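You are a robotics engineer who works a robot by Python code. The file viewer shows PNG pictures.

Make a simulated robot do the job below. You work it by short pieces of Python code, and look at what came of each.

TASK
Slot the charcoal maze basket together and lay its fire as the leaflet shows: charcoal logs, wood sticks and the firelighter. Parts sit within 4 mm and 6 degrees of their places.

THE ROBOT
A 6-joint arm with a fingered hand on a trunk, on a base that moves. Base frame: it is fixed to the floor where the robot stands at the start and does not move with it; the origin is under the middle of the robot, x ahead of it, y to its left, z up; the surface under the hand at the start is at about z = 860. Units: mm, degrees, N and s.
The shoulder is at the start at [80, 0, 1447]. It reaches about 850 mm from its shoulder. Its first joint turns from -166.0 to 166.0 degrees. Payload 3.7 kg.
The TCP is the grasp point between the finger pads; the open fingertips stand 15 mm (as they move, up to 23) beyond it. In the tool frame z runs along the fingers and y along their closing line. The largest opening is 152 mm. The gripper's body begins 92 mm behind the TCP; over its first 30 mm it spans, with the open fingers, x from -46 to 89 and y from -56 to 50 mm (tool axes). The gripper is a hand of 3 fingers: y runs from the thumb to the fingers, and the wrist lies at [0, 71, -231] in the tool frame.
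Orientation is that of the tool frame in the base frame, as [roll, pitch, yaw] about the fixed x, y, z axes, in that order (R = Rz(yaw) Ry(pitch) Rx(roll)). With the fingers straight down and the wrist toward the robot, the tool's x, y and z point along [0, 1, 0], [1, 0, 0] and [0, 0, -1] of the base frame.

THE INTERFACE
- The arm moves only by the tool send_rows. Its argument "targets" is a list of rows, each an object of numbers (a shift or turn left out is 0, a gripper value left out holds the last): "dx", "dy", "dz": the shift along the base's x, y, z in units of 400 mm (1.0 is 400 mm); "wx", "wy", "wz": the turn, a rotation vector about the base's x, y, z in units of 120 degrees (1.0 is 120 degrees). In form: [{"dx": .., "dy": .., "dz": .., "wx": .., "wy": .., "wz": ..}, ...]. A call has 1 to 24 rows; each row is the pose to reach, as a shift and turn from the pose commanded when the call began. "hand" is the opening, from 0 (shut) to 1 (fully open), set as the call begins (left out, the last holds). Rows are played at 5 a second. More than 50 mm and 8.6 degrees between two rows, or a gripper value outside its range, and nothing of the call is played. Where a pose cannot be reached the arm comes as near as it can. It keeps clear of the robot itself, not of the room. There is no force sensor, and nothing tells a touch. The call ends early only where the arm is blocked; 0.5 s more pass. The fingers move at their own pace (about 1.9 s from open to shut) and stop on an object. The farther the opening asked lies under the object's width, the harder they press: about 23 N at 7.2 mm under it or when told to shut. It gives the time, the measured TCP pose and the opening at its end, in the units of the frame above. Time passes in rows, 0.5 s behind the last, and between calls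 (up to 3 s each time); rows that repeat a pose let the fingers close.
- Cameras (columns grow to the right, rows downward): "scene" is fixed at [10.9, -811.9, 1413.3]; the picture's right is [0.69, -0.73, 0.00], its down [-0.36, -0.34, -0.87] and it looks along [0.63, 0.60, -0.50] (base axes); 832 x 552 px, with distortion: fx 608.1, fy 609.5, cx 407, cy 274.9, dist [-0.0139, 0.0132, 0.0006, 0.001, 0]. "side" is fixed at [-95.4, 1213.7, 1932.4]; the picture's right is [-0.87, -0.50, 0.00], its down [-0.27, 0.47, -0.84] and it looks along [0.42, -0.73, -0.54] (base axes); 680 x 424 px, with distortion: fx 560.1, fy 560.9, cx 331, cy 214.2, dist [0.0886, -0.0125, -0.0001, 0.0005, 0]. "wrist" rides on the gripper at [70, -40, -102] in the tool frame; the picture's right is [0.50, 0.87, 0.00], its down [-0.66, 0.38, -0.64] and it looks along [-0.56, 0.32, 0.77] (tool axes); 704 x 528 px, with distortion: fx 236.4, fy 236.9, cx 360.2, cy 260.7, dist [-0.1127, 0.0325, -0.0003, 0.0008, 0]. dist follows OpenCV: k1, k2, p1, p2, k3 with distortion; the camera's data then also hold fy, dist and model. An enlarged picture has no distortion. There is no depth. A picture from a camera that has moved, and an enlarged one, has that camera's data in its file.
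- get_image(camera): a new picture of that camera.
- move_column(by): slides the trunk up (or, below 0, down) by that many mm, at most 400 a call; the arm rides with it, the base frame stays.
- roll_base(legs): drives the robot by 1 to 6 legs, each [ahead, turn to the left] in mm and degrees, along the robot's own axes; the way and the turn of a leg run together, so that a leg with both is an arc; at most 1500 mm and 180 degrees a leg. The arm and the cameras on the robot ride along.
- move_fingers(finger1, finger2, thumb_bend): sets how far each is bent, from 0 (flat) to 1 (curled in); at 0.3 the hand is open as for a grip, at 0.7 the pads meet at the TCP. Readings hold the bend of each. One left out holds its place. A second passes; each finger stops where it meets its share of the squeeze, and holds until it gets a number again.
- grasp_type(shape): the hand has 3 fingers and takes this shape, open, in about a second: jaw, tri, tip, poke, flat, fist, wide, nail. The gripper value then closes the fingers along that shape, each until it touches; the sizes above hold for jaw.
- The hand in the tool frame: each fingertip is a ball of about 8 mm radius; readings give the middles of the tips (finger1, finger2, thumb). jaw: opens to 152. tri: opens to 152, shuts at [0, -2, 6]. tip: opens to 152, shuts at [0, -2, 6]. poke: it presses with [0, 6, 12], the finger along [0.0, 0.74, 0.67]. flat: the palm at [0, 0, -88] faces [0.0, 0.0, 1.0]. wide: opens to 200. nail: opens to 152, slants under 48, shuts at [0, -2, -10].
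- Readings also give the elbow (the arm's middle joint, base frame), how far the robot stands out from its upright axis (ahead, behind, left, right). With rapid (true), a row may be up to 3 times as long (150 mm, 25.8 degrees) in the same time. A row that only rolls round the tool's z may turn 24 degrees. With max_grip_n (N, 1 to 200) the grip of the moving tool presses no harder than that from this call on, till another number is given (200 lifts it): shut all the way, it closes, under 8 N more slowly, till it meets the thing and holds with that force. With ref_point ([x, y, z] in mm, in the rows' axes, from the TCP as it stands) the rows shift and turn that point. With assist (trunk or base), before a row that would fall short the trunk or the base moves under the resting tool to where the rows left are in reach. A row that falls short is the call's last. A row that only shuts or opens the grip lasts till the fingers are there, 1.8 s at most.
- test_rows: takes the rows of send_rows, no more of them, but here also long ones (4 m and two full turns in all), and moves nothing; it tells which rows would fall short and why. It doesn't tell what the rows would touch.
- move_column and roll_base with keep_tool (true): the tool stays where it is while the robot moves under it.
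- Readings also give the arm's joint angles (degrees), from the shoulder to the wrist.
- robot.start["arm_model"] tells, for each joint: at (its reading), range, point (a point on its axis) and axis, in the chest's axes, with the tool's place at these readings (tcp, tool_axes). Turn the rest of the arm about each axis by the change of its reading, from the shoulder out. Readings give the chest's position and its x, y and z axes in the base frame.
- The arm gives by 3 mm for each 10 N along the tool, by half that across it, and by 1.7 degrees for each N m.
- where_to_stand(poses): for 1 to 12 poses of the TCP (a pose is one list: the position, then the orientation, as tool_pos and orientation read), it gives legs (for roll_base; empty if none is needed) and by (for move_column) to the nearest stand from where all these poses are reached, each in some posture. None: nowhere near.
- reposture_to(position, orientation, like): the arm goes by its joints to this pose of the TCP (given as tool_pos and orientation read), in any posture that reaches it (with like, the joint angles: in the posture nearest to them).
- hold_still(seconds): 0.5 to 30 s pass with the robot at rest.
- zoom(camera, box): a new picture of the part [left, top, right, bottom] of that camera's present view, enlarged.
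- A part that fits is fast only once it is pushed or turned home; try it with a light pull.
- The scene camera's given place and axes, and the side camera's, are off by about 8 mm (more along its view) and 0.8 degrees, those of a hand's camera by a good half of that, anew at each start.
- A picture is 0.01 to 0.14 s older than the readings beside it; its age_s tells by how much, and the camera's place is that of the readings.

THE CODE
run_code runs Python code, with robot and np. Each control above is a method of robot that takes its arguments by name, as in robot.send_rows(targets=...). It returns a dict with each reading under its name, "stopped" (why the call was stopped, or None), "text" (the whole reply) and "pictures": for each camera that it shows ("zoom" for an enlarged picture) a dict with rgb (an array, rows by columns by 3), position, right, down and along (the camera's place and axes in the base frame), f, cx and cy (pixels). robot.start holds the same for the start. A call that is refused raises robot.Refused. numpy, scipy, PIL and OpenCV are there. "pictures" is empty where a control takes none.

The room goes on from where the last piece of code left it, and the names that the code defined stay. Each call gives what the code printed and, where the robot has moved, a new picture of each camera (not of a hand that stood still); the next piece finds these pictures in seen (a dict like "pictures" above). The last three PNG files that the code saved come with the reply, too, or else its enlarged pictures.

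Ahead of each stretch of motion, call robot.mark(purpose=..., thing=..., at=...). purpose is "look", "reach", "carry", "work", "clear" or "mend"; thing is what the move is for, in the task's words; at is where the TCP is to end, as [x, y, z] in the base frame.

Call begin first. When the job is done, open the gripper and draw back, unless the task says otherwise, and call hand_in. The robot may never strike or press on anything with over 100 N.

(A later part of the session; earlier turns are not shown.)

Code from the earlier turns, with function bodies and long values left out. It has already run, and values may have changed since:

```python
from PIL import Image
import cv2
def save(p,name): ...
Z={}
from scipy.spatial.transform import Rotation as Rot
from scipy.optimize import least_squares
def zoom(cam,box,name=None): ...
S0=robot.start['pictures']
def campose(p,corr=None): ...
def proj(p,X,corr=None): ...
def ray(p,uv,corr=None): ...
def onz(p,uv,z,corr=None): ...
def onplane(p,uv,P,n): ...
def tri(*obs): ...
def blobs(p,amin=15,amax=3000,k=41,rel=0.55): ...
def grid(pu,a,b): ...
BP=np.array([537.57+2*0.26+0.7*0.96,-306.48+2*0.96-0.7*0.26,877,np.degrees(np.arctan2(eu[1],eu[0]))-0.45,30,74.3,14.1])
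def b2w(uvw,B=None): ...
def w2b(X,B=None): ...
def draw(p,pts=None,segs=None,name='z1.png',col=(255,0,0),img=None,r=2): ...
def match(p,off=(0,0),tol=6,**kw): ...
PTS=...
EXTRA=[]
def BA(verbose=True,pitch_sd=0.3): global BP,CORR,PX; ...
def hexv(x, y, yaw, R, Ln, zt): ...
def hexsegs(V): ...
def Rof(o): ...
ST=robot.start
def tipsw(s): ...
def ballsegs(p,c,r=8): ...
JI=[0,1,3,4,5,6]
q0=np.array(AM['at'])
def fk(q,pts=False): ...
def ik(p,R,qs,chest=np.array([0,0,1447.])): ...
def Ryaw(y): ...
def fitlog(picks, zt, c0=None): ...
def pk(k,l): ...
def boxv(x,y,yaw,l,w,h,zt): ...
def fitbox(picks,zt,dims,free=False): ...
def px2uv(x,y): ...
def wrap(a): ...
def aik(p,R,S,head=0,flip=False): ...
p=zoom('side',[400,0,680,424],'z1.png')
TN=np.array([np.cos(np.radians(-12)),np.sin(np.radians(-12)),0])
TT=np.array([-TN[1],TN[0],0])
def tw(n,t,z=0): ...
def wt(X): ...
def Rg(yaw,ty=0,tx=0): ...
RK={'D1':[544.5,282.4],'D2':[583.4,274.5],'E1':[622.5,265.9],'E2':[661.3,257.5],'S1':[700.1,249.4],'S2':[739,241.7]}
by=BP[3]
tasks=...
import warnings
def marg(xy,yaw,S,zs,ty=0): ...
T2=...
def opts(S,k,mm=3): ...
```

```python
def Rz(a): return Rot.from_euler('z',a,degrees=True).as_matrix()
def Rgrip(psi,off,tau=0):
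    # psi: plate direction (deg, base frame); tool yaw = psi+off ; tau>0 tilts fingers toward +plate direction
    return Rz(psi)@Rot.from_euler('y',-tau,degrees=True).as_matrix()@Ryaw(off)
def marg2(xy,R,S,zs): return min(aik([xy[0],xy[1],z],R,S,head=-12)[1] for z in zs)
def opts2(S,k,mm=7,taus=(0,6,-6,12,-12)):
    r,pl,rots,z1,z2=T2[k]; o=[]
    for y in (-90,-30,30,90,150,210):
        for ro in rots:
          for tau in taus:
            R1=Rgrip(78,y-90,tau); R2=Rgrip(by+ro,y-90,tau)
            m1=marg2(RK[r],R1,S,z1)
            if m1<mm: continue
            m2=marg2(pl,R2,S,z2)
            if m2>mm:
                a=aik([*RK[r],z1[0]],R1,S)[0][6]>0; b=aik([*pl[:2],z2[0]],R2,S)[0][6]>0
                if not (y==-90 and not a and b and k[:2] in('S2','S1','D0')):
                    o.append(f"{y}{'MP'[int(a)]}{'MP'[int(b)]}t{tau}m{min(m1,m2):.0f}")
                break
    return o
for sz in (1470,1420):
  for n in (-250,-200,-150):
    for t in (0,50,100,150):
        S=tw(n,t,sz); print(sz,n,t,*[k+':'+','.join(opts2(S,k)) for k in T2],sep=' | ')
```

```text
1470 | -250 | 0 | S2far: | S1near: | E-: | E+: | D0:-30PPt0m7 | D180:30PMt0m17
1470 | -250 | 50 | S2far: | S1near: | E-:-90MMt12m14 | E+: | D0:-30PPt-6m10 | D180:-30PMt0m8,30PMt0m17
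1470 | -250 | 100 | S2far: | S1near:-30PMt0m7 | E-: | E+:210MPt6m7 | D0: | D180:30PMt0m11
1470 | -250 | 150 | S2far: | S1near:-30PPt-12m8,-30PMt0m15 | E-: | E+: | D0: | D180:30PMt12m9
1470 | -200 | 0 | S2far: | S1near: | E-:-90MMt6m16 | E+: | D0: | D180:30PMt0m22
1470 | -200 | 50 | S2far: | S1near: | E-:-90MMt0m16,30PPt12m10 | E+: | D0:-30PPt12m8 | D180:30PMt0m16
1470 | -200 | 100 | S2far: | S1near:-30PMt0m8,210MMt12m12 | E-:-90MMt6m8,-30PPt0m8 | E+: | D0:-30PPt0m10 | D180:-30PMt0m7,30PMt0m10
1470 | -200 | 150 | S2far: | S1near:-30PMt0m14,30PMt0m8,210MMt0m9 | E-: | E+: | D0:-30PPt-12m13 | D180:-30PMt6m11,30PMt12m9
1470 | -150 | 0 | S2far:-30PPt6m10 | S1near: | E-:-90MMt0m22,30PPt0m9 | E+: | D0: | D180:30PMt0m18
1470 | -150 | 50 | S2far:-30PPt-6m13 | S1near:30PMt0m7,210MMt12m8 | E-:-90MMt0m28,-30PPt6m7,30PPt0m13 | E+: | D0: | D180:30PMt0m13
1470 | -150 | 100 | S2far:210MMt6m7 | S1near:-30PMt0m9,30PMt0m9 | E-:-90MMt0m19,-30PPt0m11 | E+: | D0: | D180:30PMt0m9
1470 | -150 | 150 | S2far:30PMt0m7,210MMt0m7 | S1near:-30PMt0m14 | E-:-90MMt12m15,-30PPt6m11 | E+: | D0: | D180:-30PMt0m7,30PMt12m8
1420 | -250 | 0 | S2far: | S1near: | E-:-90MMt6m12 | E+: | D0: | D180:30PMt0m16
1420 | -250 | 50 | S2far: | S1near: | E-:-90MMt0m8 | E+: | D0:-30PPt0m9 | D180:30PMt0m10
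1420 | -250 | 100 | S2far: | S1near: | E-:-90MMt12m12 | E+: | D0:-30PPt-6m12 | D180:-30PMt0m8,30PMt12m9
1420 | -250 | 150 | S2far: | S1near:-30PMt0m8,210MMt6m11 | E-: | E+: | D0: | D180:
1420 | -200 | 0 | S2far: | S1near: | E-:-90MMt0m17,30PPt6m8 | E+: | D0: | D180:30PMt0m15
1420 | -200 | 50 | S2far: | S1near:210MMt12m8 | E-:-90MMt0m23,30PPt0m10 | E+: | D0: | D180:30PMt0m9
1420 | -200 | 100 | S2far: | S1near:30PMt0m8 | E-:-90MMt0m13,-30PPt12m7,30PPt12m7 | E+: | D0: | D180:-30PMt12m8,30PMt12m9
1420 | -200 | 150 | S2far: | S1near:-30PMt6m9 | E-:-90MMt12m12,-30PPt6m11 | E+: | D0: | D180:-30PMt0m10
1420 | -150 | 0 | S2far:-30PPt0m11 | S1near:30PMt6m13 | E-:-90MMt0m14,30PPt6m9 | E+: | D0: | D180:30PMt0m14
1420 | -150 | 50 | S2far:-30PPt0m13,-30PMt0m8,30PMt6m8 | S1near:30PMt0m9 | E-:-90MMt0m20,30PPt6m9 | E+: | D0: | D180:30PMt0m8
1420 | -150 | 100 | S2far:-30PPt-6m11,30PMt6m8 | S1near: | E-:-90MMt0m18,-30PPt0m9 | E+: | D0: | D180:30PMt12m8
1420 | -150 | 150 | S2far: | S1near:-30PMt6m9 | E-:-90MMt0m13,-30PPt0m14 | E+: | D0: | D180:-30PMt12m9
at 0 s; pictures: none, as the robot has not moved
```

```python
def pickm(xy,R,n,t):
    best=(-99,0)
    for sz in range(1330,1481,15):
        m=aik([*xy,932],R,tw(n,t,sz),head=-12)[1]
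        m=min(m,aik([*xy,1000],R,tw(n,t,min(1478,sz+68)),head=-12)[1])
        if m>best[0]: best=(m,sz)
    return best
def opts3(n,t,k,mm=5):
    r,pl,rots,z1,z2=T2[k]; o=[]
    for y in (-90,-30,30,90,150,210):
        R1=Rgrip(78,y-90); m1,sz=pickm(RK[r],R1,n,t)
        if m1<3: continue
        for ro in rots:
            R2=Rgrip(by+ro,y-90)
            m2=max(marg2(pl,R2,tw(n,t,s),(935,z2[1]-10)) for s in (1478,1430))
            if m2>mm:
                a=aik([*RK[r],z1[0]],R1,tw(n,t,sz))[0][6]>0; b=aik([*pl[:2],z2[0]],R2,tw(n,t,1478))[0][6]>0
                if not (y==-90 and not a and b and k[:2] in('S2','S1','D0')):
                    o.append(f"{y}{'MP'[int(a)]}{'MP'[int(b)]}({m1:.0f}@{sz},{m2:.0f})")
    return o
for n in (-280,-240,-200,-160):
    for t in (-60,-20,20,60,100,140):
        print(n,t,*[k+':'+','.join(opts3(n,t,k)) for k in T2],sep=' | ')
```

```text
-280 | -60 | S2far: | S1near: | E-: | E+: | D0:-30PP(9@1405,19) | D180:30PM(17@1330,29)
-280 | -20 | S2far: | S1near: | E-: | E+:-90MP(19@1330,9) | D0:-30PP(11@1420,18) | D180:30PM(24@1375,32)
-280 | 20 | S2far: | S1near:-30PP(5@1330,10) | E-: | E+:-90MP(35@1330,8) | D0:-30PP(14@1420,11),210MM(8@1345,28) | D180:30PM(24@1420,29)
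-280 | 60 | S2far: | S1near:-30PP(18@1330,10),-30PM(18@1330,9) | E-: | E+:210MP(10@1330,33) | D0:210MM(12@1405,22) | D180:-30PM(12@1420,7),30PM(18@1420,26)
-280 | 100 | S2far: | S1near:-30PP(27@1330,11),-30PM(27@1330,13) | E-: | E+:210MP(15@1390,32) | D0:210MM(11@1420,15) | D180:30PM(13@1420,20)
-280 | 140 | S2far: | S1near:-30PP(32@1360,11),-30PM(32@1360,19),210MM(4@1330,20) | E-: | E+:210MP(16@1420,26) | D0:210MM(9@1420,7) | D180:30PM(9@1420,18)
-240 | -60 | S2far: | S1near: | E-: | E+:-90MP(15@1330,7) | D0:-30PP(4@1420,20) | D180:30PM(26@1360,26)
-240 | -20 | S2far: | S1near:-30PP(11@1330,8) | E-:-90MM(19@1330,21) | E+: | D0:-30PP(6@1420,19),210MM(6@1330,28) | D180:30PM(28@1420,29)
-240 | 20 | S2far: | S1near:-30PP(20@1360,6) | E-:-90MM(35@1330,20),30PP(10@1330,14) | E+:210MP(8@1345,28) | D0:-30PP(9@1420,16),210MM(9@1405,31) | D180:-30PM(5@1420,6),30PM(22@1420,25)
-240 | 60 | S2far: | S1near:-30PP(24@1390,5),-30PM(24@1390,7) | E-:-90MM(36@1405,6) | E+:210MP(12@1405,29) | D0:-30PP(12@1420,12),210MM(7@1420,28) | D180:-30PM(8@1420,11),30PM(17@1420,22)
-240 | 100 | S2far: | S1near:-30PP(28@1420,5),-30PM(28@1420,12),30PM(12@1330,20),210MM(10@1330,20) | E-: | E+:210MP(11@1420,28) | D0:-30PP(16@1420,9),210MM(5@1420,30) | D180:-30PM(12@1420,9),30PM(12@1420,19)
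-240 | 140 | S2far: | S1near:-30PP(31@1420,7),-30PM(31@1420,16),30PM(14@1360,16),210MM(15@1360,16) | E-: | E+:210MP(9@1420,28) | D0:210MM(4@1420,28) | D180:30PM(7@1420,17)
-200 | -60 | S2far: | S1near:-30PP(10@1330,7) | E-:-90MM(16@1330,21) | E+: | D0: | D180:30PM(31@1405,24)
-200 | -20 | S2far:-30PP(11@1330,12) | S1near: | E-:-90MM(33@1330,25),30PP(15@1330,22) | E+:210MP(6@1330,22) | D0:210MM(6@1390,25) | D180:30PM(26@1420,26)
-200 | 20 | S2far: | S1near:30PM(10@1330,26) | E-:-90MM(39@1390,23),30PP(21@1375,17) | E+:210MP(9@1405,27) | D0:-30PP(5@1420,13),210MM(5@1420,28) | D180:30PM(21@1420,22)
-200 | 60 | S2far: | S1near:-30PM(21@1420,6),30PM(17@1345,20),210MM(10@1330,20) | E-:-90MM(37@1420,25),30PP(22@1420,12) | E+:210MP(7@1420,25) | D0:-30PP(8@1420,13) | D180:-30PM(4@1420,8),30PM(16@1420,18)
-200 | 100 | S2far:30PM(12@1330,8),210MM(10@1330,8) | S1near:-30PM(24@1420,11),30PM(18@1390,15),210MM(15@1390,15) | E-:-90MM(32@1420,10),-30PP(20@1420,8) | E+:210MP(5@1420,24) | D0:-30PP(12@1420,12) | D180:-30PM(8@1420,13),30PM(11@1420,15)
-200 | 140 | S2far: | S1near:-30PM(27@1420,15),30PM(15@1420,11),210MM(16@1420,11) | E-:-30PP(23@1420,6) | E+:210MP(4@1420,23) | D0:-30PP(16@1420,8) | D180:-30PM(12@1420,12),30PM(7@1420,12)
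-160 | -60 | S2far:-30PP(10@1330,25) | S1near: | E-:-90MM(30@1330,19),30PP(17@1330,16) | E+: | D0:210MM(3@1360,19) | D180:30PM(31@1420,23),90PP(5@1405,16)
-160 | -20 | S2far:-30PP(15@1390,17) | S1near:30PM(15@1330,24) | E-:-90MM(36@1390,23),30PP(25@1375,17) | E+:210MP(6@1390,22) | D0:210MM(5@1420,22) | D180:30PM(25@1420,22)
-160 | 20 | S2far:-30PP(18@1420,17),-30PM(18@1420,8),30PM(10@1330,35) | S1near:30PM(21@1375,22),210MM(8@1345,22) | E-:-90MM(37@1420,28),30PP(24@1420,18) | E+:210MP(5@1420,24) | D0: | D180:30PM(20@1420,18)
-160 | 60 | S2far:-30PP(21@1420,8),30PM(17@1345,32),210MM(10@1330,32) | S1near:-30PM(16@1420,7),30PM(22@1420,16),210MM(12@1405,16) | E-:-90MM(35@1420,27),-30PP(12@1420,7),30PP(18@1420,14) | E+: | D0:-30PP(4@1420,7) | D180:30PM(16@1420,14)
-160 | 100 | S2far:30PM(18@1390,29),210MM(15@1390,29) | S1near:-30PM(20@1420,11),30PM(16@1420,11),210MM(11@1420,11) | E-:-90MM(34@1420,28),-30PP(16@1420,11),30PP(13@1420,6) | E+: | D0:-30PP(8@1420,7) | D180:30PM(12@1420,11)
-160 | 140 | S2far:30PM(15@1420,18),210MM(16@1420,18) | S1near:-30PM(23@1420,16),30PM(11@1420,6),210MM(9@1420,6) | E-:-90MM(29@1420,11),-30PP(20@1420,13) | E+: | D0:-30PP(12@1420,8) | D180:-30PM(8@1420,16),30PM(8@1420,8)
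at 0 s; pictures: none, as the robot has not moved
```

```python
from scipy.spatial.transform import Slerp
from scipy.interpolate import CubicSpline, PchipInterpolator
CUR=ST; CMD=[np.array([524.2,-110.8,922.9]),Ryaw(90)]
LOGR=[]
def shoulder(s=None):
    s=s or CUR; A=np.array(s['chest axes']); return np.array(s['chest position'])+80*A[0], np.degrees(np.arctan2(A[0][1],A[0][0]))
def meas(s=None):
    s=s or CUR; return np.array(s['tool_pos']),Rof(s['orientation'])
def fkw(q,S=None,head=None):
    if S is None: S,head=shoulder()
    p,R=fk(q); H=Rz(head); return S+H@(p-[80,0,0]),H@R
def ang(Ra,Rb): return np.degrees(Rot.from_matrix(Ra@Rb.T).magnitude())
def resample(dense,vmax=45,wmax=8.0,ease=True,nmin=1):
    P=np.array([d[0] for d in dense]); Rs=Rot.from_matrix(np.array([d[1] for d in dense]))
    ds=np.maximum(np.linalg.norm(np.diff(P,axis=0),axis=1)/vmax,np.degrees((Rs[1:]*Rs[:-1].inv()).magnitude())/wmax)+1e-9
    s=np.r_[0,np.cumsum(ds)]; tot=s[-1]
    if ease and tot>1.5:
        n=max(int(np.ceil(tot+1.0)),3); w=np.ones(n); w[0]=0.55; w[-1]=0.4
    else:
        n=max(nmin,int(np.ceil(tot))); w=np.ones(n)
    ss=np.minimum(np.cumsum(w)/w.sum()*tot,tot); sl=Slerp(s,Rs)
    return [(np.array([np.interp(x,s,P[:,i]) for i in range(3)]),sl(x).as_matrix()) for x in ss]
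def line(a,b,n=40):
    sl=Slerp([0,1],Rot.from_matrix(np.array([a[1],b[1]]))); return [(a[0]+(b[0]-a[0])*t,sl(t).as_matrix()) for t in np.linspace(0,1,n)]
def jpath(qs,n=80,ts=None):
    qs=np.array(qs); ts=np.linspace(0,1,len(qs)) if ts is None else ts
    f=PchipInterpolator(ts,qs,axis=0); return [fkw(f(t)) for t in np.linspace(0,1,n)]
def torows(poses,c=None):
    c=c or CMD; rows=[]; prev=np.zeros(3)
    for p,R in poses:
        w=Rot.from_matrix(R@c[1].T).as_rotvec(); nw=np.linalg.norm(w)
        if nw>1e-6:
            w2=w*(1-2*np.pi/nw)
            if np.linalg.norm(w2-prev)<np.linalg.norm(w-prev): w=w2
        prev=w; d=(p-c[0])/400; w=np.degrees(w)/120
        rows.append(dict(dx=float(d[0]),dy=float(d[1]),dz=float(d[2]),wx=float(w[0]),wy=float(w[1]),wz=float(w[2])))
    return rows
def check(poses,S=None,head=None,show=True):
    if S is None: S,head=shoulder()
    ms=[]
    for p,R in poses:
        q,m=aik(p,R,S,head); ms.append(m)
        if show: print(p.round(0),'yaw %.0f tilt %.0f'%(np.degrees(np.arctan2(R[1,0],R[0,0])),np.degrees(np.arccos(-R[2,2]))),q[JI].round(0),round(m,1))
    return min(ms)
def upd(r):
    global CUR
    CUR=r; LOGR.append({k:v for k,v in r.items() if k!='pictures'})
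    for c,p in r.get('pictures',{}).items(): p['cam']=c
    return r
def status():
    p,R=meas(); print('t',CUR['time'],'stopped',CUR['stopped'],'pos',p,'err',p-CMD[0],'rot err',np.degrees(Rot.from_matrix(R@CMD[1].T).as_rotvec()),'w',CUR['width'],'tips',CUR['fingertips'],'q',CUR['joint angles'],'chest',CUR['chest position'])
def go(poses,hand=None,**kw):
    global CMD
    n=len(poses); k=int(np.ceil(n/24)); sz=int(np.ceil(n/k))
    for i in range(0,n,sz):
        ps=poses[i:i+sz]; a=dict(targets=torows(ps),**kw)
        if hand is not None and i==0: a['hand']=float(hand)
        r=upd(robot.send_rows(**a)); CMD=[ps[-1][0].copy(),ps[-1][1].copy()]
        if r['stopped']:
            print('STOPPED',r['text']); status(); CMD=list(meas()); return False
    status(); return True
def column(by):
    global CMD
    z0=CUR['chest position'][2]; r=upd(robot.move_column(by=float(by))); CMD[0]=CMD[0]+[0,0,by]; status()
def drive(legs,keep=False):
    global CMD
    r=upd(robot.roll_base(legs=[[float(a),float(b)] for a,b in legs],keep_tool=keep))
    if not keep: CMD=list(meas())
    status(); print(r['robot x, y, heading'],'shoulder (n,t)',wt(shoulder()[0]))
def mark(purpose,thing,at): robot.mark(purpose=purpose,thing=thing,at=[float(round(a,1)) for a in at])
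def arc(d,h,o=(0,0),h0=0):
    c=d*np.sinc(h/360); a=np.radians(h0+h/2); return np.array([o[0]+c*np.cos(a),o[1]+c*np.sin(a),0]),h0+h
S1=tw(-180,97,0); 
s=least_squares(lambda x:(arc(*x)[0]+80*Rz(x[1])[:,0]-S1)[:2],[150,18]); print(s.x); LEG1=s.x
Rp=Rgrip(77.85,120)
for sz in (1330,1350,1370,1390):
    print(sz,[round(aik([739,241.7,z],Rp,S1+[0,0,sz],LEG1[1])[1],1) for z in (930,960,990,1020)])
for sz in (1400,1430,1450,1478):
    print(sz,[[round(aik(b2w([0,v,z-BP[2]]),Rgrip(by,120),S1+[0,0,sz],LEG1[1])[1],1) for z in (930,960,990,1020)] for v in (110,-110)])
qh,m=aik([739,241.7,985],Rp,S1+[0,0,1350],LEG1[1]); print(qh,m)
qm=q0+(qh-q0)*0.18; qm[1]=q0[1]+7; qm[3]=q0[3]-2; qm[5]=-113
ps=resample(jpath([q0,qm,qh],ts=[0,0.2,1])); check(ps)
print(robot.test_rows(targets=torows(ps))['text'])
```

```text
[155.43  18.63]
1330 [np.float64(10.2), np.float64(6.0), np.float64(2.4), np.float64(-0.8)]
1350 [np.float64(13.4), np.float64(8.8), np.float64(4.8), np.float64(1.3)]
1370 [np.float64(9.3), np.float64(11.8), np.float64(7.4), np.float64(3.5)]
1390 [np.float64(4.4), np.float64(11.6), np.float64(10.2), np.float64(6.0)]
1400 [[np.float64(27.6), np.float64(30.8), np.float64(28.4), np.float64(26.3)], [np.float64(11.9), np.float64(10.3), np.float64(8.7), np.float64(7.1)]]
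1430 [[np.float64(18.7), np.float64(27.6), np.float64(30.8), np.float64(28.4)], [np.float64(13.6), np.float64(11.9), np.float64(10.3), np.float64(8.7)]]
1450 [[np.float64(12.3), np.float64(21.8), np.float64(30.4), np.float64(30.0)], [np.float64(14.8), np.float64(13.0), np.float64(11.4), np.float64(9.8)]]
1478 [[np.float64(2.8), np.float64(13.0), np.float64(22.4), np.float64(31.0)], [np.float64(16.5), np.float64(14.6), np.float64(12.9), np.float64(11.3)]]
[  -9.24   52.66    0.     54.71  -42.22 -109.6   -93.95] 5.397638246677246
[ 541. -108.  938.] yaw 94 tilt 2 [  11.   51.   26.  -10. -115.  -16.] 0.3
[ 570. -100.  965.] yaw 101 tilt 4 [  10.   55.   25.  -12. -114.  -22.] 0.8
[581. -89. 976.] yaw 108 tilt 5 [   8.   56.   25.  -15. -113.  -29.] 0.7
[583. -76. 978.] yaw 116 tilt 5 [   6.   56.   26.  -18. -113.  -35.] 0.9
[586. -63. 983.] yaw 124 tilt 5 [   5.   56.   27.  -21. -112.  -42.] 1.3
[591. -51. 989.] yaw 131 tilt 6 [   3.   56.   28.  -23. -111.  -48.] 2.0
[597. -40. 998.] yaw 139 tilt 6 [   1.   56.   31.  -26. -111.  -55.] 3.1
[ 603.  -29. 1009.] yaw 146 tilt 6 [  -1.   56.   34.  -29. -111.  -62.] 4.4
[ 610.  -18. 1022.] yaw 154 tilt 5 [  -3.   55.   37.  -32. -110.  -69.] 4.8
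[ 616.   -7. 1037.] yaw 162 tilt 4 [  -4.   55.   41.  -35. -110.  -76.] 5.0
[ 621.    4. 1054.] yaw 169 tilt 3 [  -6.   54.   46.  -38. -110.  -83.] 5.2
[ 624.   14. 1074.] yaw 176 tilt 1 [  -8.   53.   52.  -41. -110.  -91.] 5.3
[ 624.   18. 1082.] yaw 179 tilt 0 [  -9.   53.   55.  -42. -110.  -94.] 5.4
every row is in reach
fingertips at the last pose, as now bent (base frame): [[552.0, 61.0, 1076.0], [698.0, 59.0, 1076.0], [624.0, -66.0, 1076.0]]
at 0 s; pictures: scene, wrist, side
```

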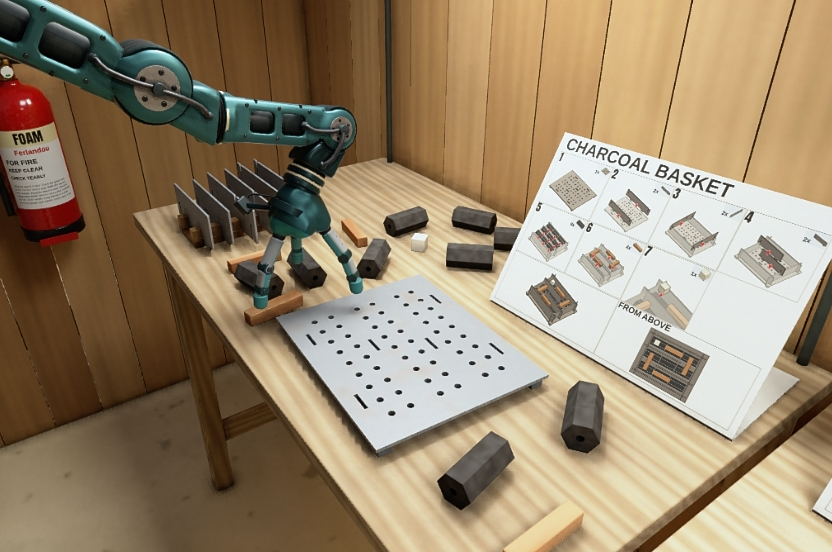

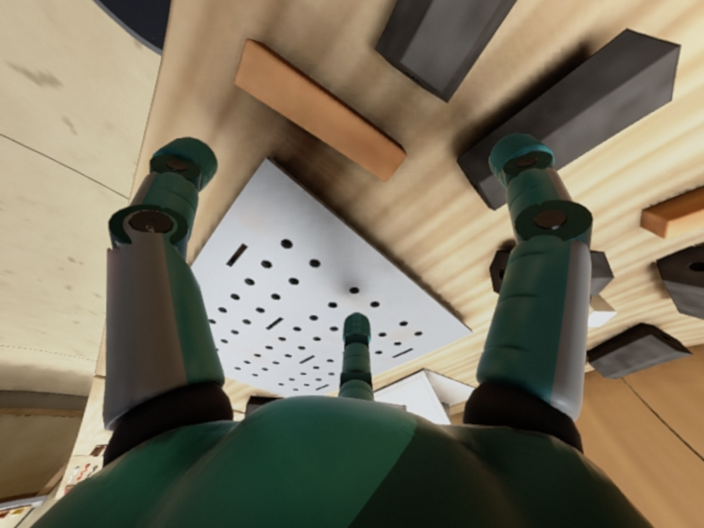

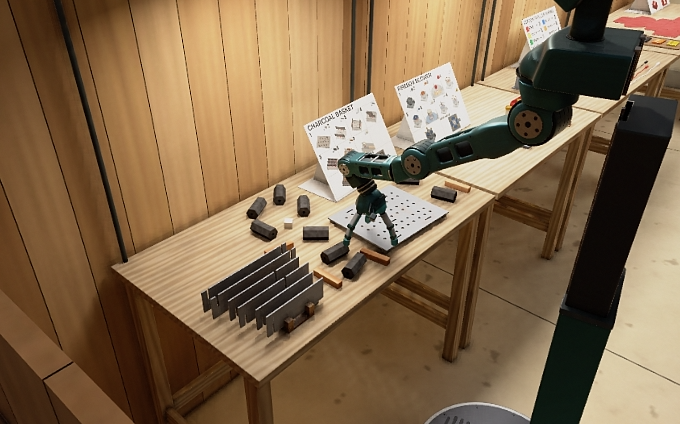

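```python
def rect(p,center,size,sc=20,axes=None,name=None):
    # orthographic resample of picture on a plane: center (3), axes (ex,ey)
    ex,ey=axes; w,h=int(size[0]*sc),int(size[1]*sc)
    X=(np.arange(w)-(w-1)/2)/sc; Y=(np.arange(h)-(h-1)/2)/sc
    P=np.asarray(center)+X[None,:,None]*ex+Y[:,None,None]*ey
    q=proj(p,P).astype(np.float32)
    im=cv2.remap(p['rgb'],q[...,0],q[...,1],cv2.INTER_CUBIC)
    if name: Image.fromarray(im).save(name)
    return im,X,Y
def zoomat(cam,X,mag=6,name=None,ref=None):
    ref=ref or (S0[cam] if cam!='wrist' else CUR['pictures']['wrist'] if CUR.get('pictures') and 'wrist' in CUR['pictures'] else newpic('wrist'))
    H,W=ref['rgb'].shape[:2]; q=proj(ref,np.asarray(X,float)); w,h=W/mag,H/mag
    x=np.clip(q[0]-w/2,0,W-w); y=np.clip(q[1]-h/2,0,H-h)
    return zoom(cam,[x,y,x+w,y+h],name)
def newpic(cam):
    p=robot.get_image(camera=cam)['pictures'][cam]; p['cam']=cam; return p
def EUV():
    t=np.radians(BP[3]); EU=np.array([np.cos(t),np.sin(t),0]); return EU,np.array([EU[1],-EU[0],0])
EU,EV=EUV(); ims=[]
for u,v in [(-80,-110.5),(80,-110.5),(-80,110.5),(80,110.5),(20,-36.8),(-20,36.8)]:
    p=zoomat('scene',b2w([u,v])); im,X,Y=rect(p,b2w([u,v]),(44,14),18,(EU,-EV)); ims.append(im)
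    g=im.astype(float).mean(2); th=(np.median(g)+np.percentile(g,12))/2; m=g<th
    xs=X[m[m.shape[0]//2-10:m.shape[0]//2+10].mean(0)>.5]; ys=Y[m[:,200:-200].mean(1)>.5]
    print(u,v,'u',round(u+xs.min(),2),round(u+xs.max(),2),'len',round(np.ptp(xs),2),'v c',round(v-(ys.min()+ys.max())/2,2),'w',round(np.ptp(ys),2))
Image.fromarray(np.vstack([np.hstack(ims[i:i+2]) for i in (0,2,4)])).save('z1.png')
print(w2b(onz(Z['base_s'],[(32,142),(445,18),(814,307),(321,524)],BP[2])))
```

```text
-80 -110.5 u -95.75 -64.47 len 31.28 v c -110.58 w 5.0
80 -110.5 u 63.81 95.08 len 31.28 v c -110.61 w 5.06
-80 110.5 u -95.69 -64.47 len 31.22 v c 110.36 w 5.0
80 110.5 u 63.97 95.25 len 31.28 v c 110.42 w 5.0
20 -36.8 u 3.97 35.31 len 31.33 v c -36.86 w 5.06
-20 36.8 u -35.86 -4.58 len 31.28 v c 36.72 w 5.0
[[ 162.95 -134.06    0.  ]
 [ 163.11  133.3     0.  ]
 [-166.12  132.97    0.  ]
 [-166.69 -134.38    0.  ]]
at 0 s; pictures: z1.png
```

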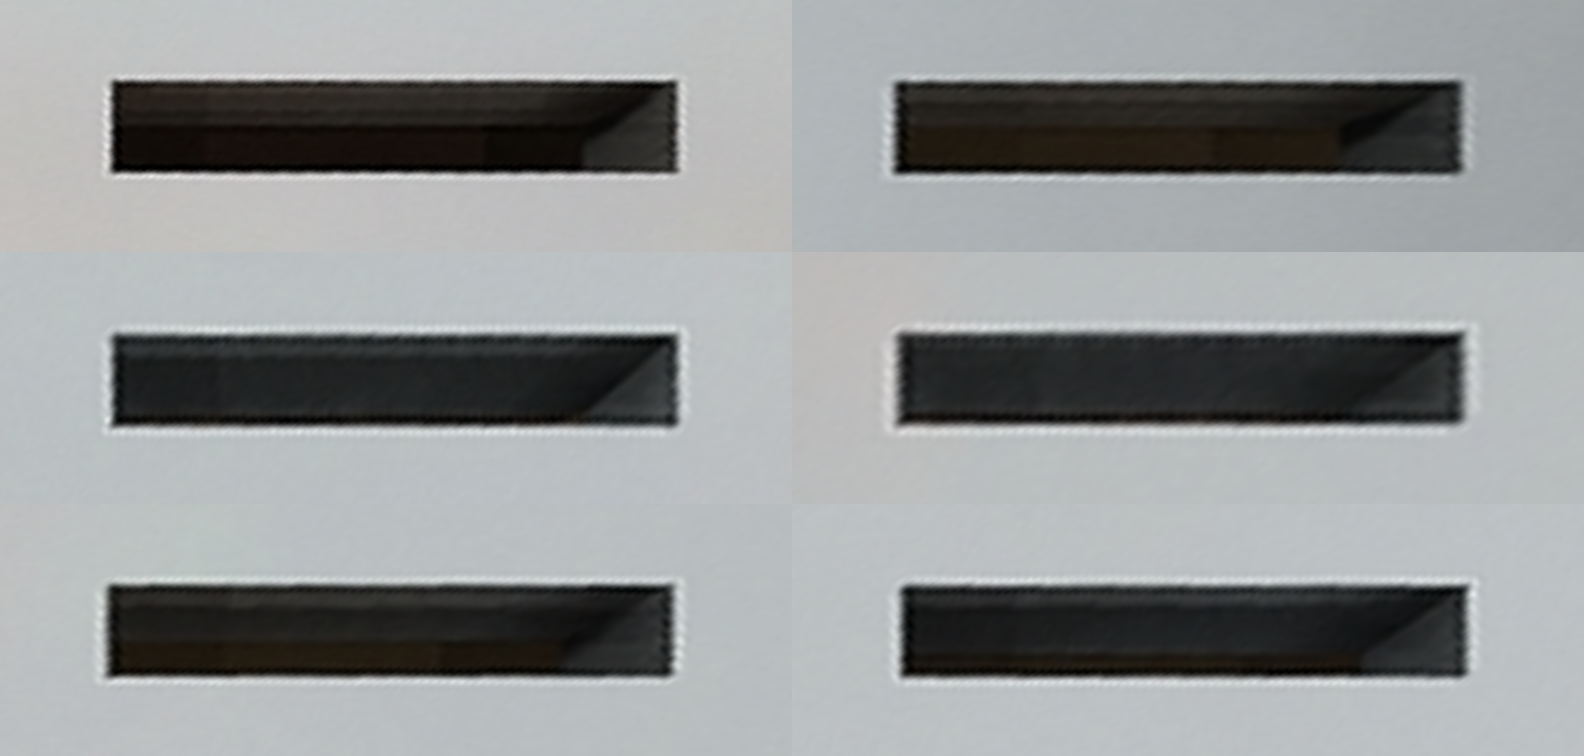

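```python
mark('reach','long side plate',[739,241.7,985])
go(ps,hand=26/152)
V1=CUR['pictures']; V1s=CUR
drive([LEG1])
```

```text
t 3.1 stopped None pos [ 624.4   17.9 1082.4] err [-0.07 -0.09  0.32] rot err [0.11 0.2  0.18] w 25.0 tips [[18.2, 9.9, 6.2], [-17.6, 10.2, 6.4], [0.6, -20.8, 5.7]] q [-9.2, 52.7, 0.0, 54.6, -42.1, -109.6, -94.1] chest [-0.3, -0.1, 1447.0]
t 4.7 stopped None pos [ 745.1  233.2 1083.5] err [0. 0. 0.] rot err [0. 0. 0.] w 25.1 tips [[18.5, 10.9, 6.0], [-17.6, 10.2, 6.4], [0.6, -20.8, 5.7]] q [-9.2, 52.7, 0.0, 54.8, -42.2, -109.7, -94.1] chest [155.4, 21.5, 1446.2]
[159.6, 26.6, 18.2] shoulder (n,t) [-176.25   93.45]
at 5 s; pictures: scene, wrist, side
```

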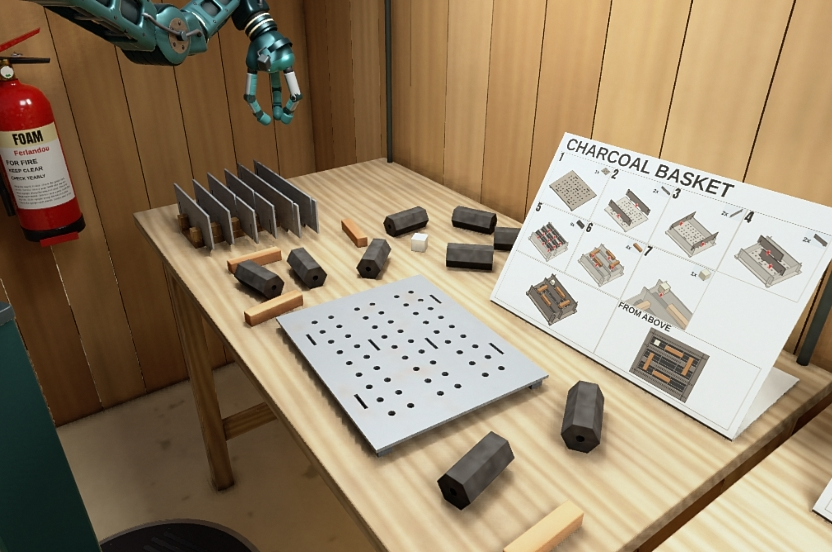

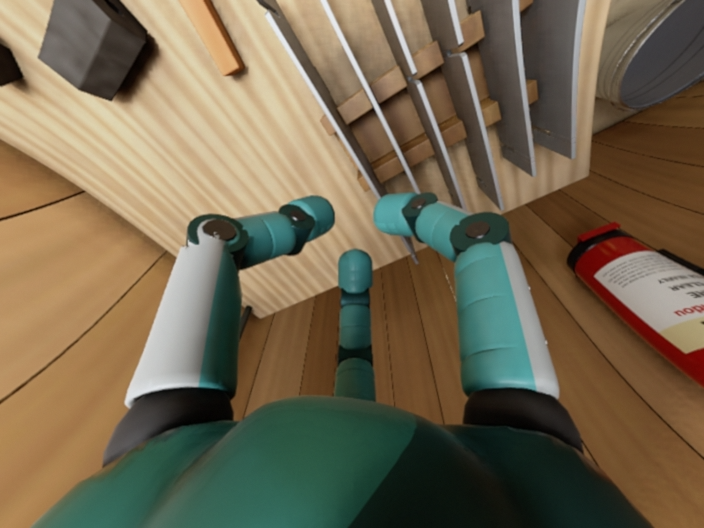

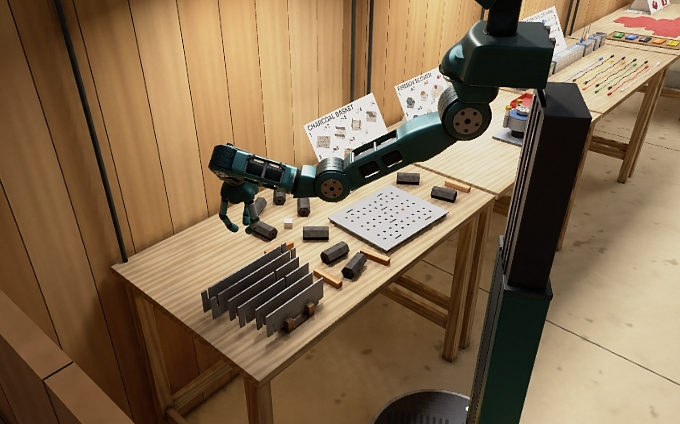

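```python
V2=CUR['pictures']; V2s=CUR
T=tipsw(CUR); tp=meas()[0]
Z['f1']=zoomat('scene',tp+[0,0,45]); Z['f2']=zoomat('side',tp+[0,0,45])
draw(Z['f1'],T,[ballsegs(Z['f1'],c) for c in T],name='z1.png'); draw(Z['f2'],T,[ballsegs(Z['f2'],c) for c in T],name='z2.png')
Z['rack_s3']=zoom('scene',[190,155,328,255],'z3.png')
```

```text
at 5 s; pictures: z1.png, z2.png, z3.png
```

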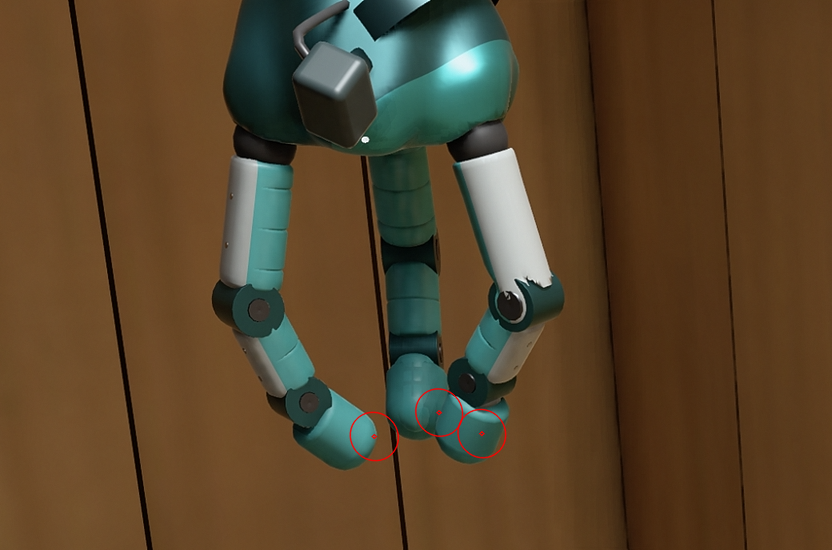

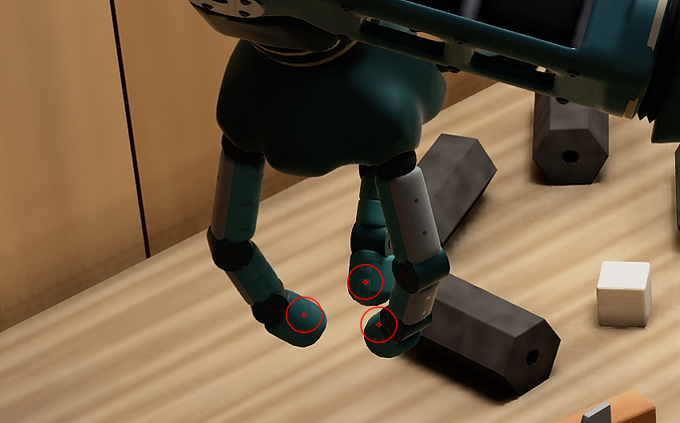

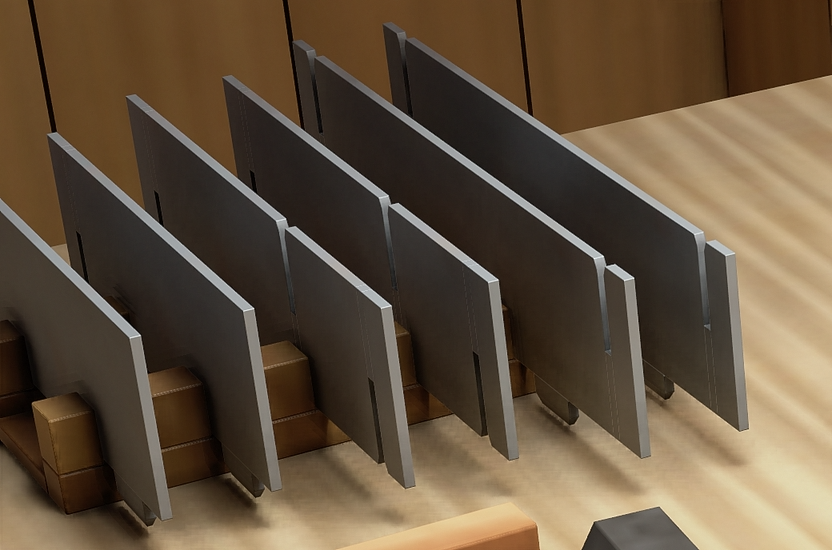

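```python
Z['w2a']=zoom('wrist',[380,110,610,282]); Z['w2b']=zoom('wrist',[235,0,400,124]); Z['w2c']=zoom('wrist',[270,170,450,305])
P6=np.array([PX[k+'p'] for k in RK])
draw(Z['w2a'],P6,name='z1.png',r=1); save(Z['w2b'],'z2.png')
draw(Z['w2c'],T,[ballsegs(Z['w2c'],c) for c in T],name='z3.png')
print(proj(Z['w2a'],P6))
```

```text
[[606.7  153.43]
 [478.15 212.66]
 [372.39 314.01]
 [272.63 356.88]
 [199.38 434.07]
 [119.97 466.79]]
at 5 s; pictures: z1.png, z2.png, z3.png
```

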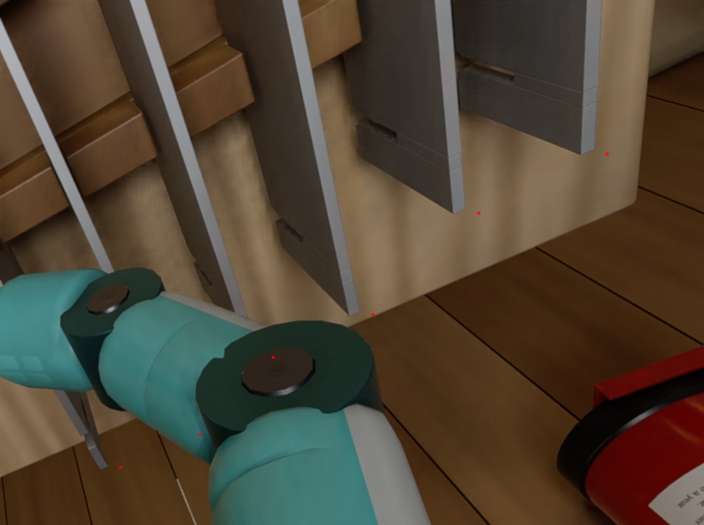

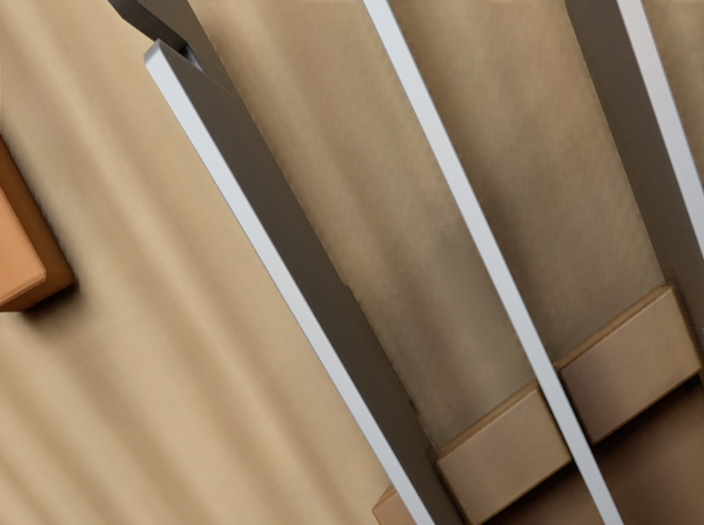

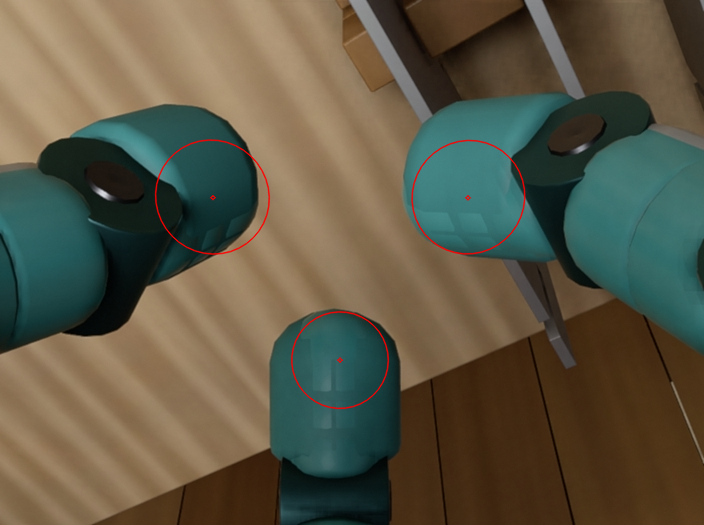

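```python
for n,uv in dict(D1p=(587,152),D2p=(458,211),E1p=(352,313),S2p=(102,467)).items(): PTS[n].append((Z['w2a'],uv))
PTS['E2m']=[(Z['rack_s3'],(494,279)),(Z['rack_d3'],(321,129))]
PTS['S1m']=[(Z['rack_s3'],(630,277)),(Z['rack_d3'],(300,74))]
PTS['S2m']=[(Z['rack_s3'],(731,252)),(Z['rack_d3'],(243,44))]
PTS['f1dip']=[(Z['f1'],(309,403)),(Z['w2c'],(577,134))]
PTS['f1pip']=[(Z['f1'],(259,309)),(Z['w2a'],(279,370))]
PTS['thdip']=[(Z['f1'],(467,383)),(Z['w2c'],(113,181))]
T2w=tipsw(V2s)
def fing(c,B,X):
    q=proj(Z['w2c'],T2w,c); return np.array([((q[0,0]+q[2,0])/2-331)/3,(q[1,0]-335.5)/3])
EXTRA.append(fing)
BA();
draw(Z['f1'],T,[ballsegs(Z['f1'],c) for c in T],name='z1.png'); draw(Z['f2'],T,[ballsegs(Z['f2'],c) for c in T],name='z2.png')
draw(Z['h1'],tipsw(ST),[ballsegs(Z['h1'],c) for c in tipsw(ST)],name='z3.png');
```

```text
scene [-1.5   4.43  0.89  0.46  0.57  0.33] +- [2.44 2.86 3.33 0.04 0.09 0.06]
side [ -2.69   4.31 -20.87   0.11  -0.01   0.21] +- [2.78 2.86 5.03 0.05 0.1  0.07]
wrist [ 2.41  6.47  3.91 -0.35 -0.04  0.46] +- [0.35 2.09 2.49 0.09 0.1  0.11]
BP [ 545.48 -307.91  878.82   73.91   30.19   74.45   14.09] +- [0.89 1.37 3.26 0.1  0.09 0.24 0.05]
holes rms [0.06 0.1  0.11]
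D1p [573.15 385.41 945.13] [0.5, 0.5, 0.6]
D2p [612.6  376.89 945.13] [0.4, 0.5, 0.1]
E1p [657.34 392.43 945.22] [0.6, 0.1, 0.7]
E2p [696.72 384.04 945.09] [0.3, 0.1]
S1p [741.48 400.91 945.24] [0.4, 0.4]
S2p [780.91 392.59 945.18] [0.5, 0.4, 0.3]
D1m [527.93 177.26 944.97] [0.2, 0.2]
D2m [567.24 169.46 945.17] [0.5, 0.7]
E1m [601.57 136.33 945.56] [0.9, 0.6]
E2m [640.56 127.2  945.53] [0.7, 1.0]
S1m [674.58  93.35 945.4 ] [0.8, 1.2]
S2m [714.23  85.3  945.15] [0.9, 1.3]
f1dip [ 706.78  235.47 1092.42] [0.0, 0.0]
f1pip [ 692.93  237.27 1125.84] [0.2, 0.1]
thdip [ 747.87  201.48 1097.44] [0.8, 0.2]
N [[ 0.11  0.19  0.   -0.04 -0.    0.05]
 [ 0.14 -0.11  0.02  0.02  0.03 -0.02]]
at 5 s; pictures: z1.png, z2.png, z3.png
```

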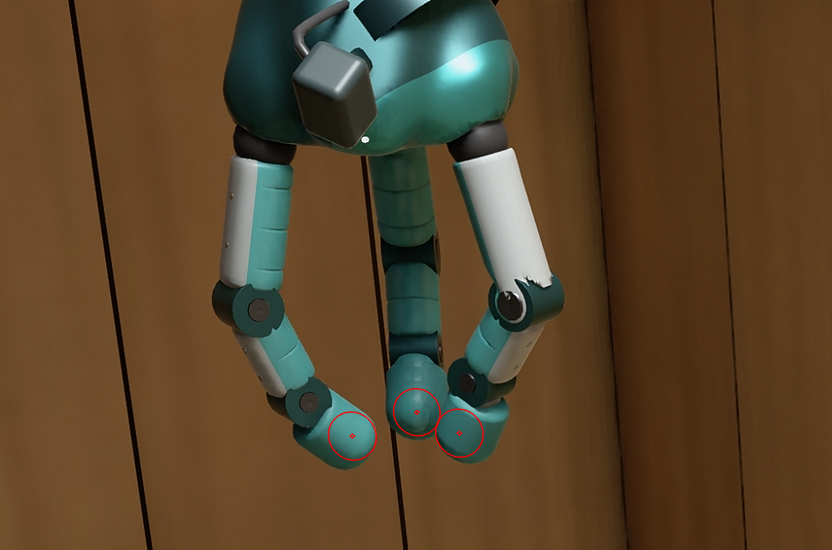

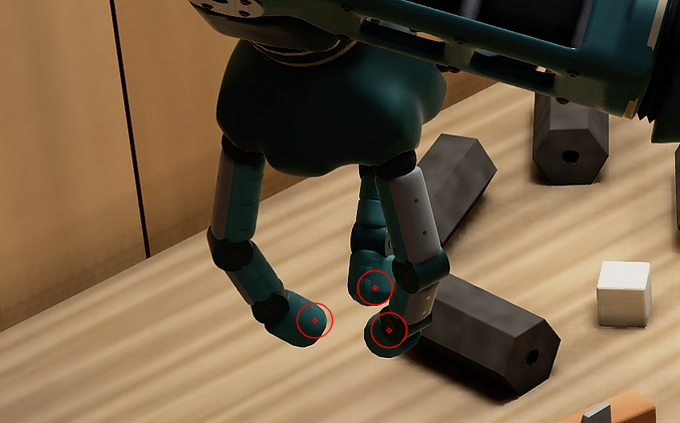

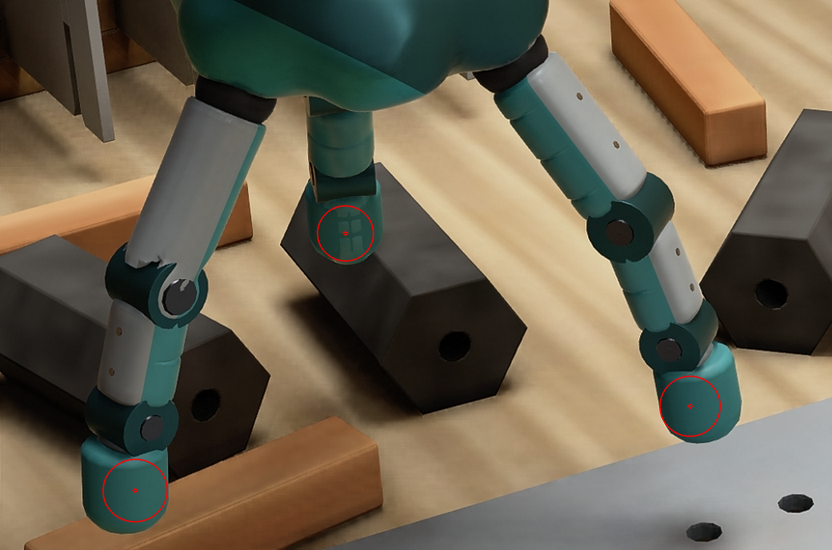

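```python
column(-92)
V3=dict(wrist=newpic('wrist')); V3s=CUR
ims=[]
for k,cam in [('D1','side'),('D1','scene'),('E1','side')]:
    a,b=PX[k+'p'],PX[k+'m']; d=(a-b); d[2]=0; d/=np.linalg.norm(d); n=np.array([d[1],-d[0],0])
    c=(a+b)/2-2*n+[0,0,-42]; p=zoomat(cam,c,5); im,X,Y=rect(p,c,(290,100),5,(-d,np.array([0,0,-1.])))
    for z in range(0,90,10): cv2.line(im,(0,int((z+8)*5)),(20,int((z+8)*5)),(255,0,0),1)
    ims.append(im)
Image.fromarray(np.vstack(ims)).save('z1.png')
```

```text
t 6.4 stopped None pos [747.3 236.8 990.7] err [ 2.2  3.6 -0.8] rot err [-0.22  0.04  0.1 ] w 25.1 tips [[18.5, 10.9, 6.0], [-17.6, 10.2, 6.4], [0.6, -20.8, 5.7]] q [-9.1, 52.8, 0.0, 54.7, -42.2, -109.6, -94.1] chest [158.2, 24.7, 1354.3]
at 6 s; pictures: scene, wrist, side, z1.png
```

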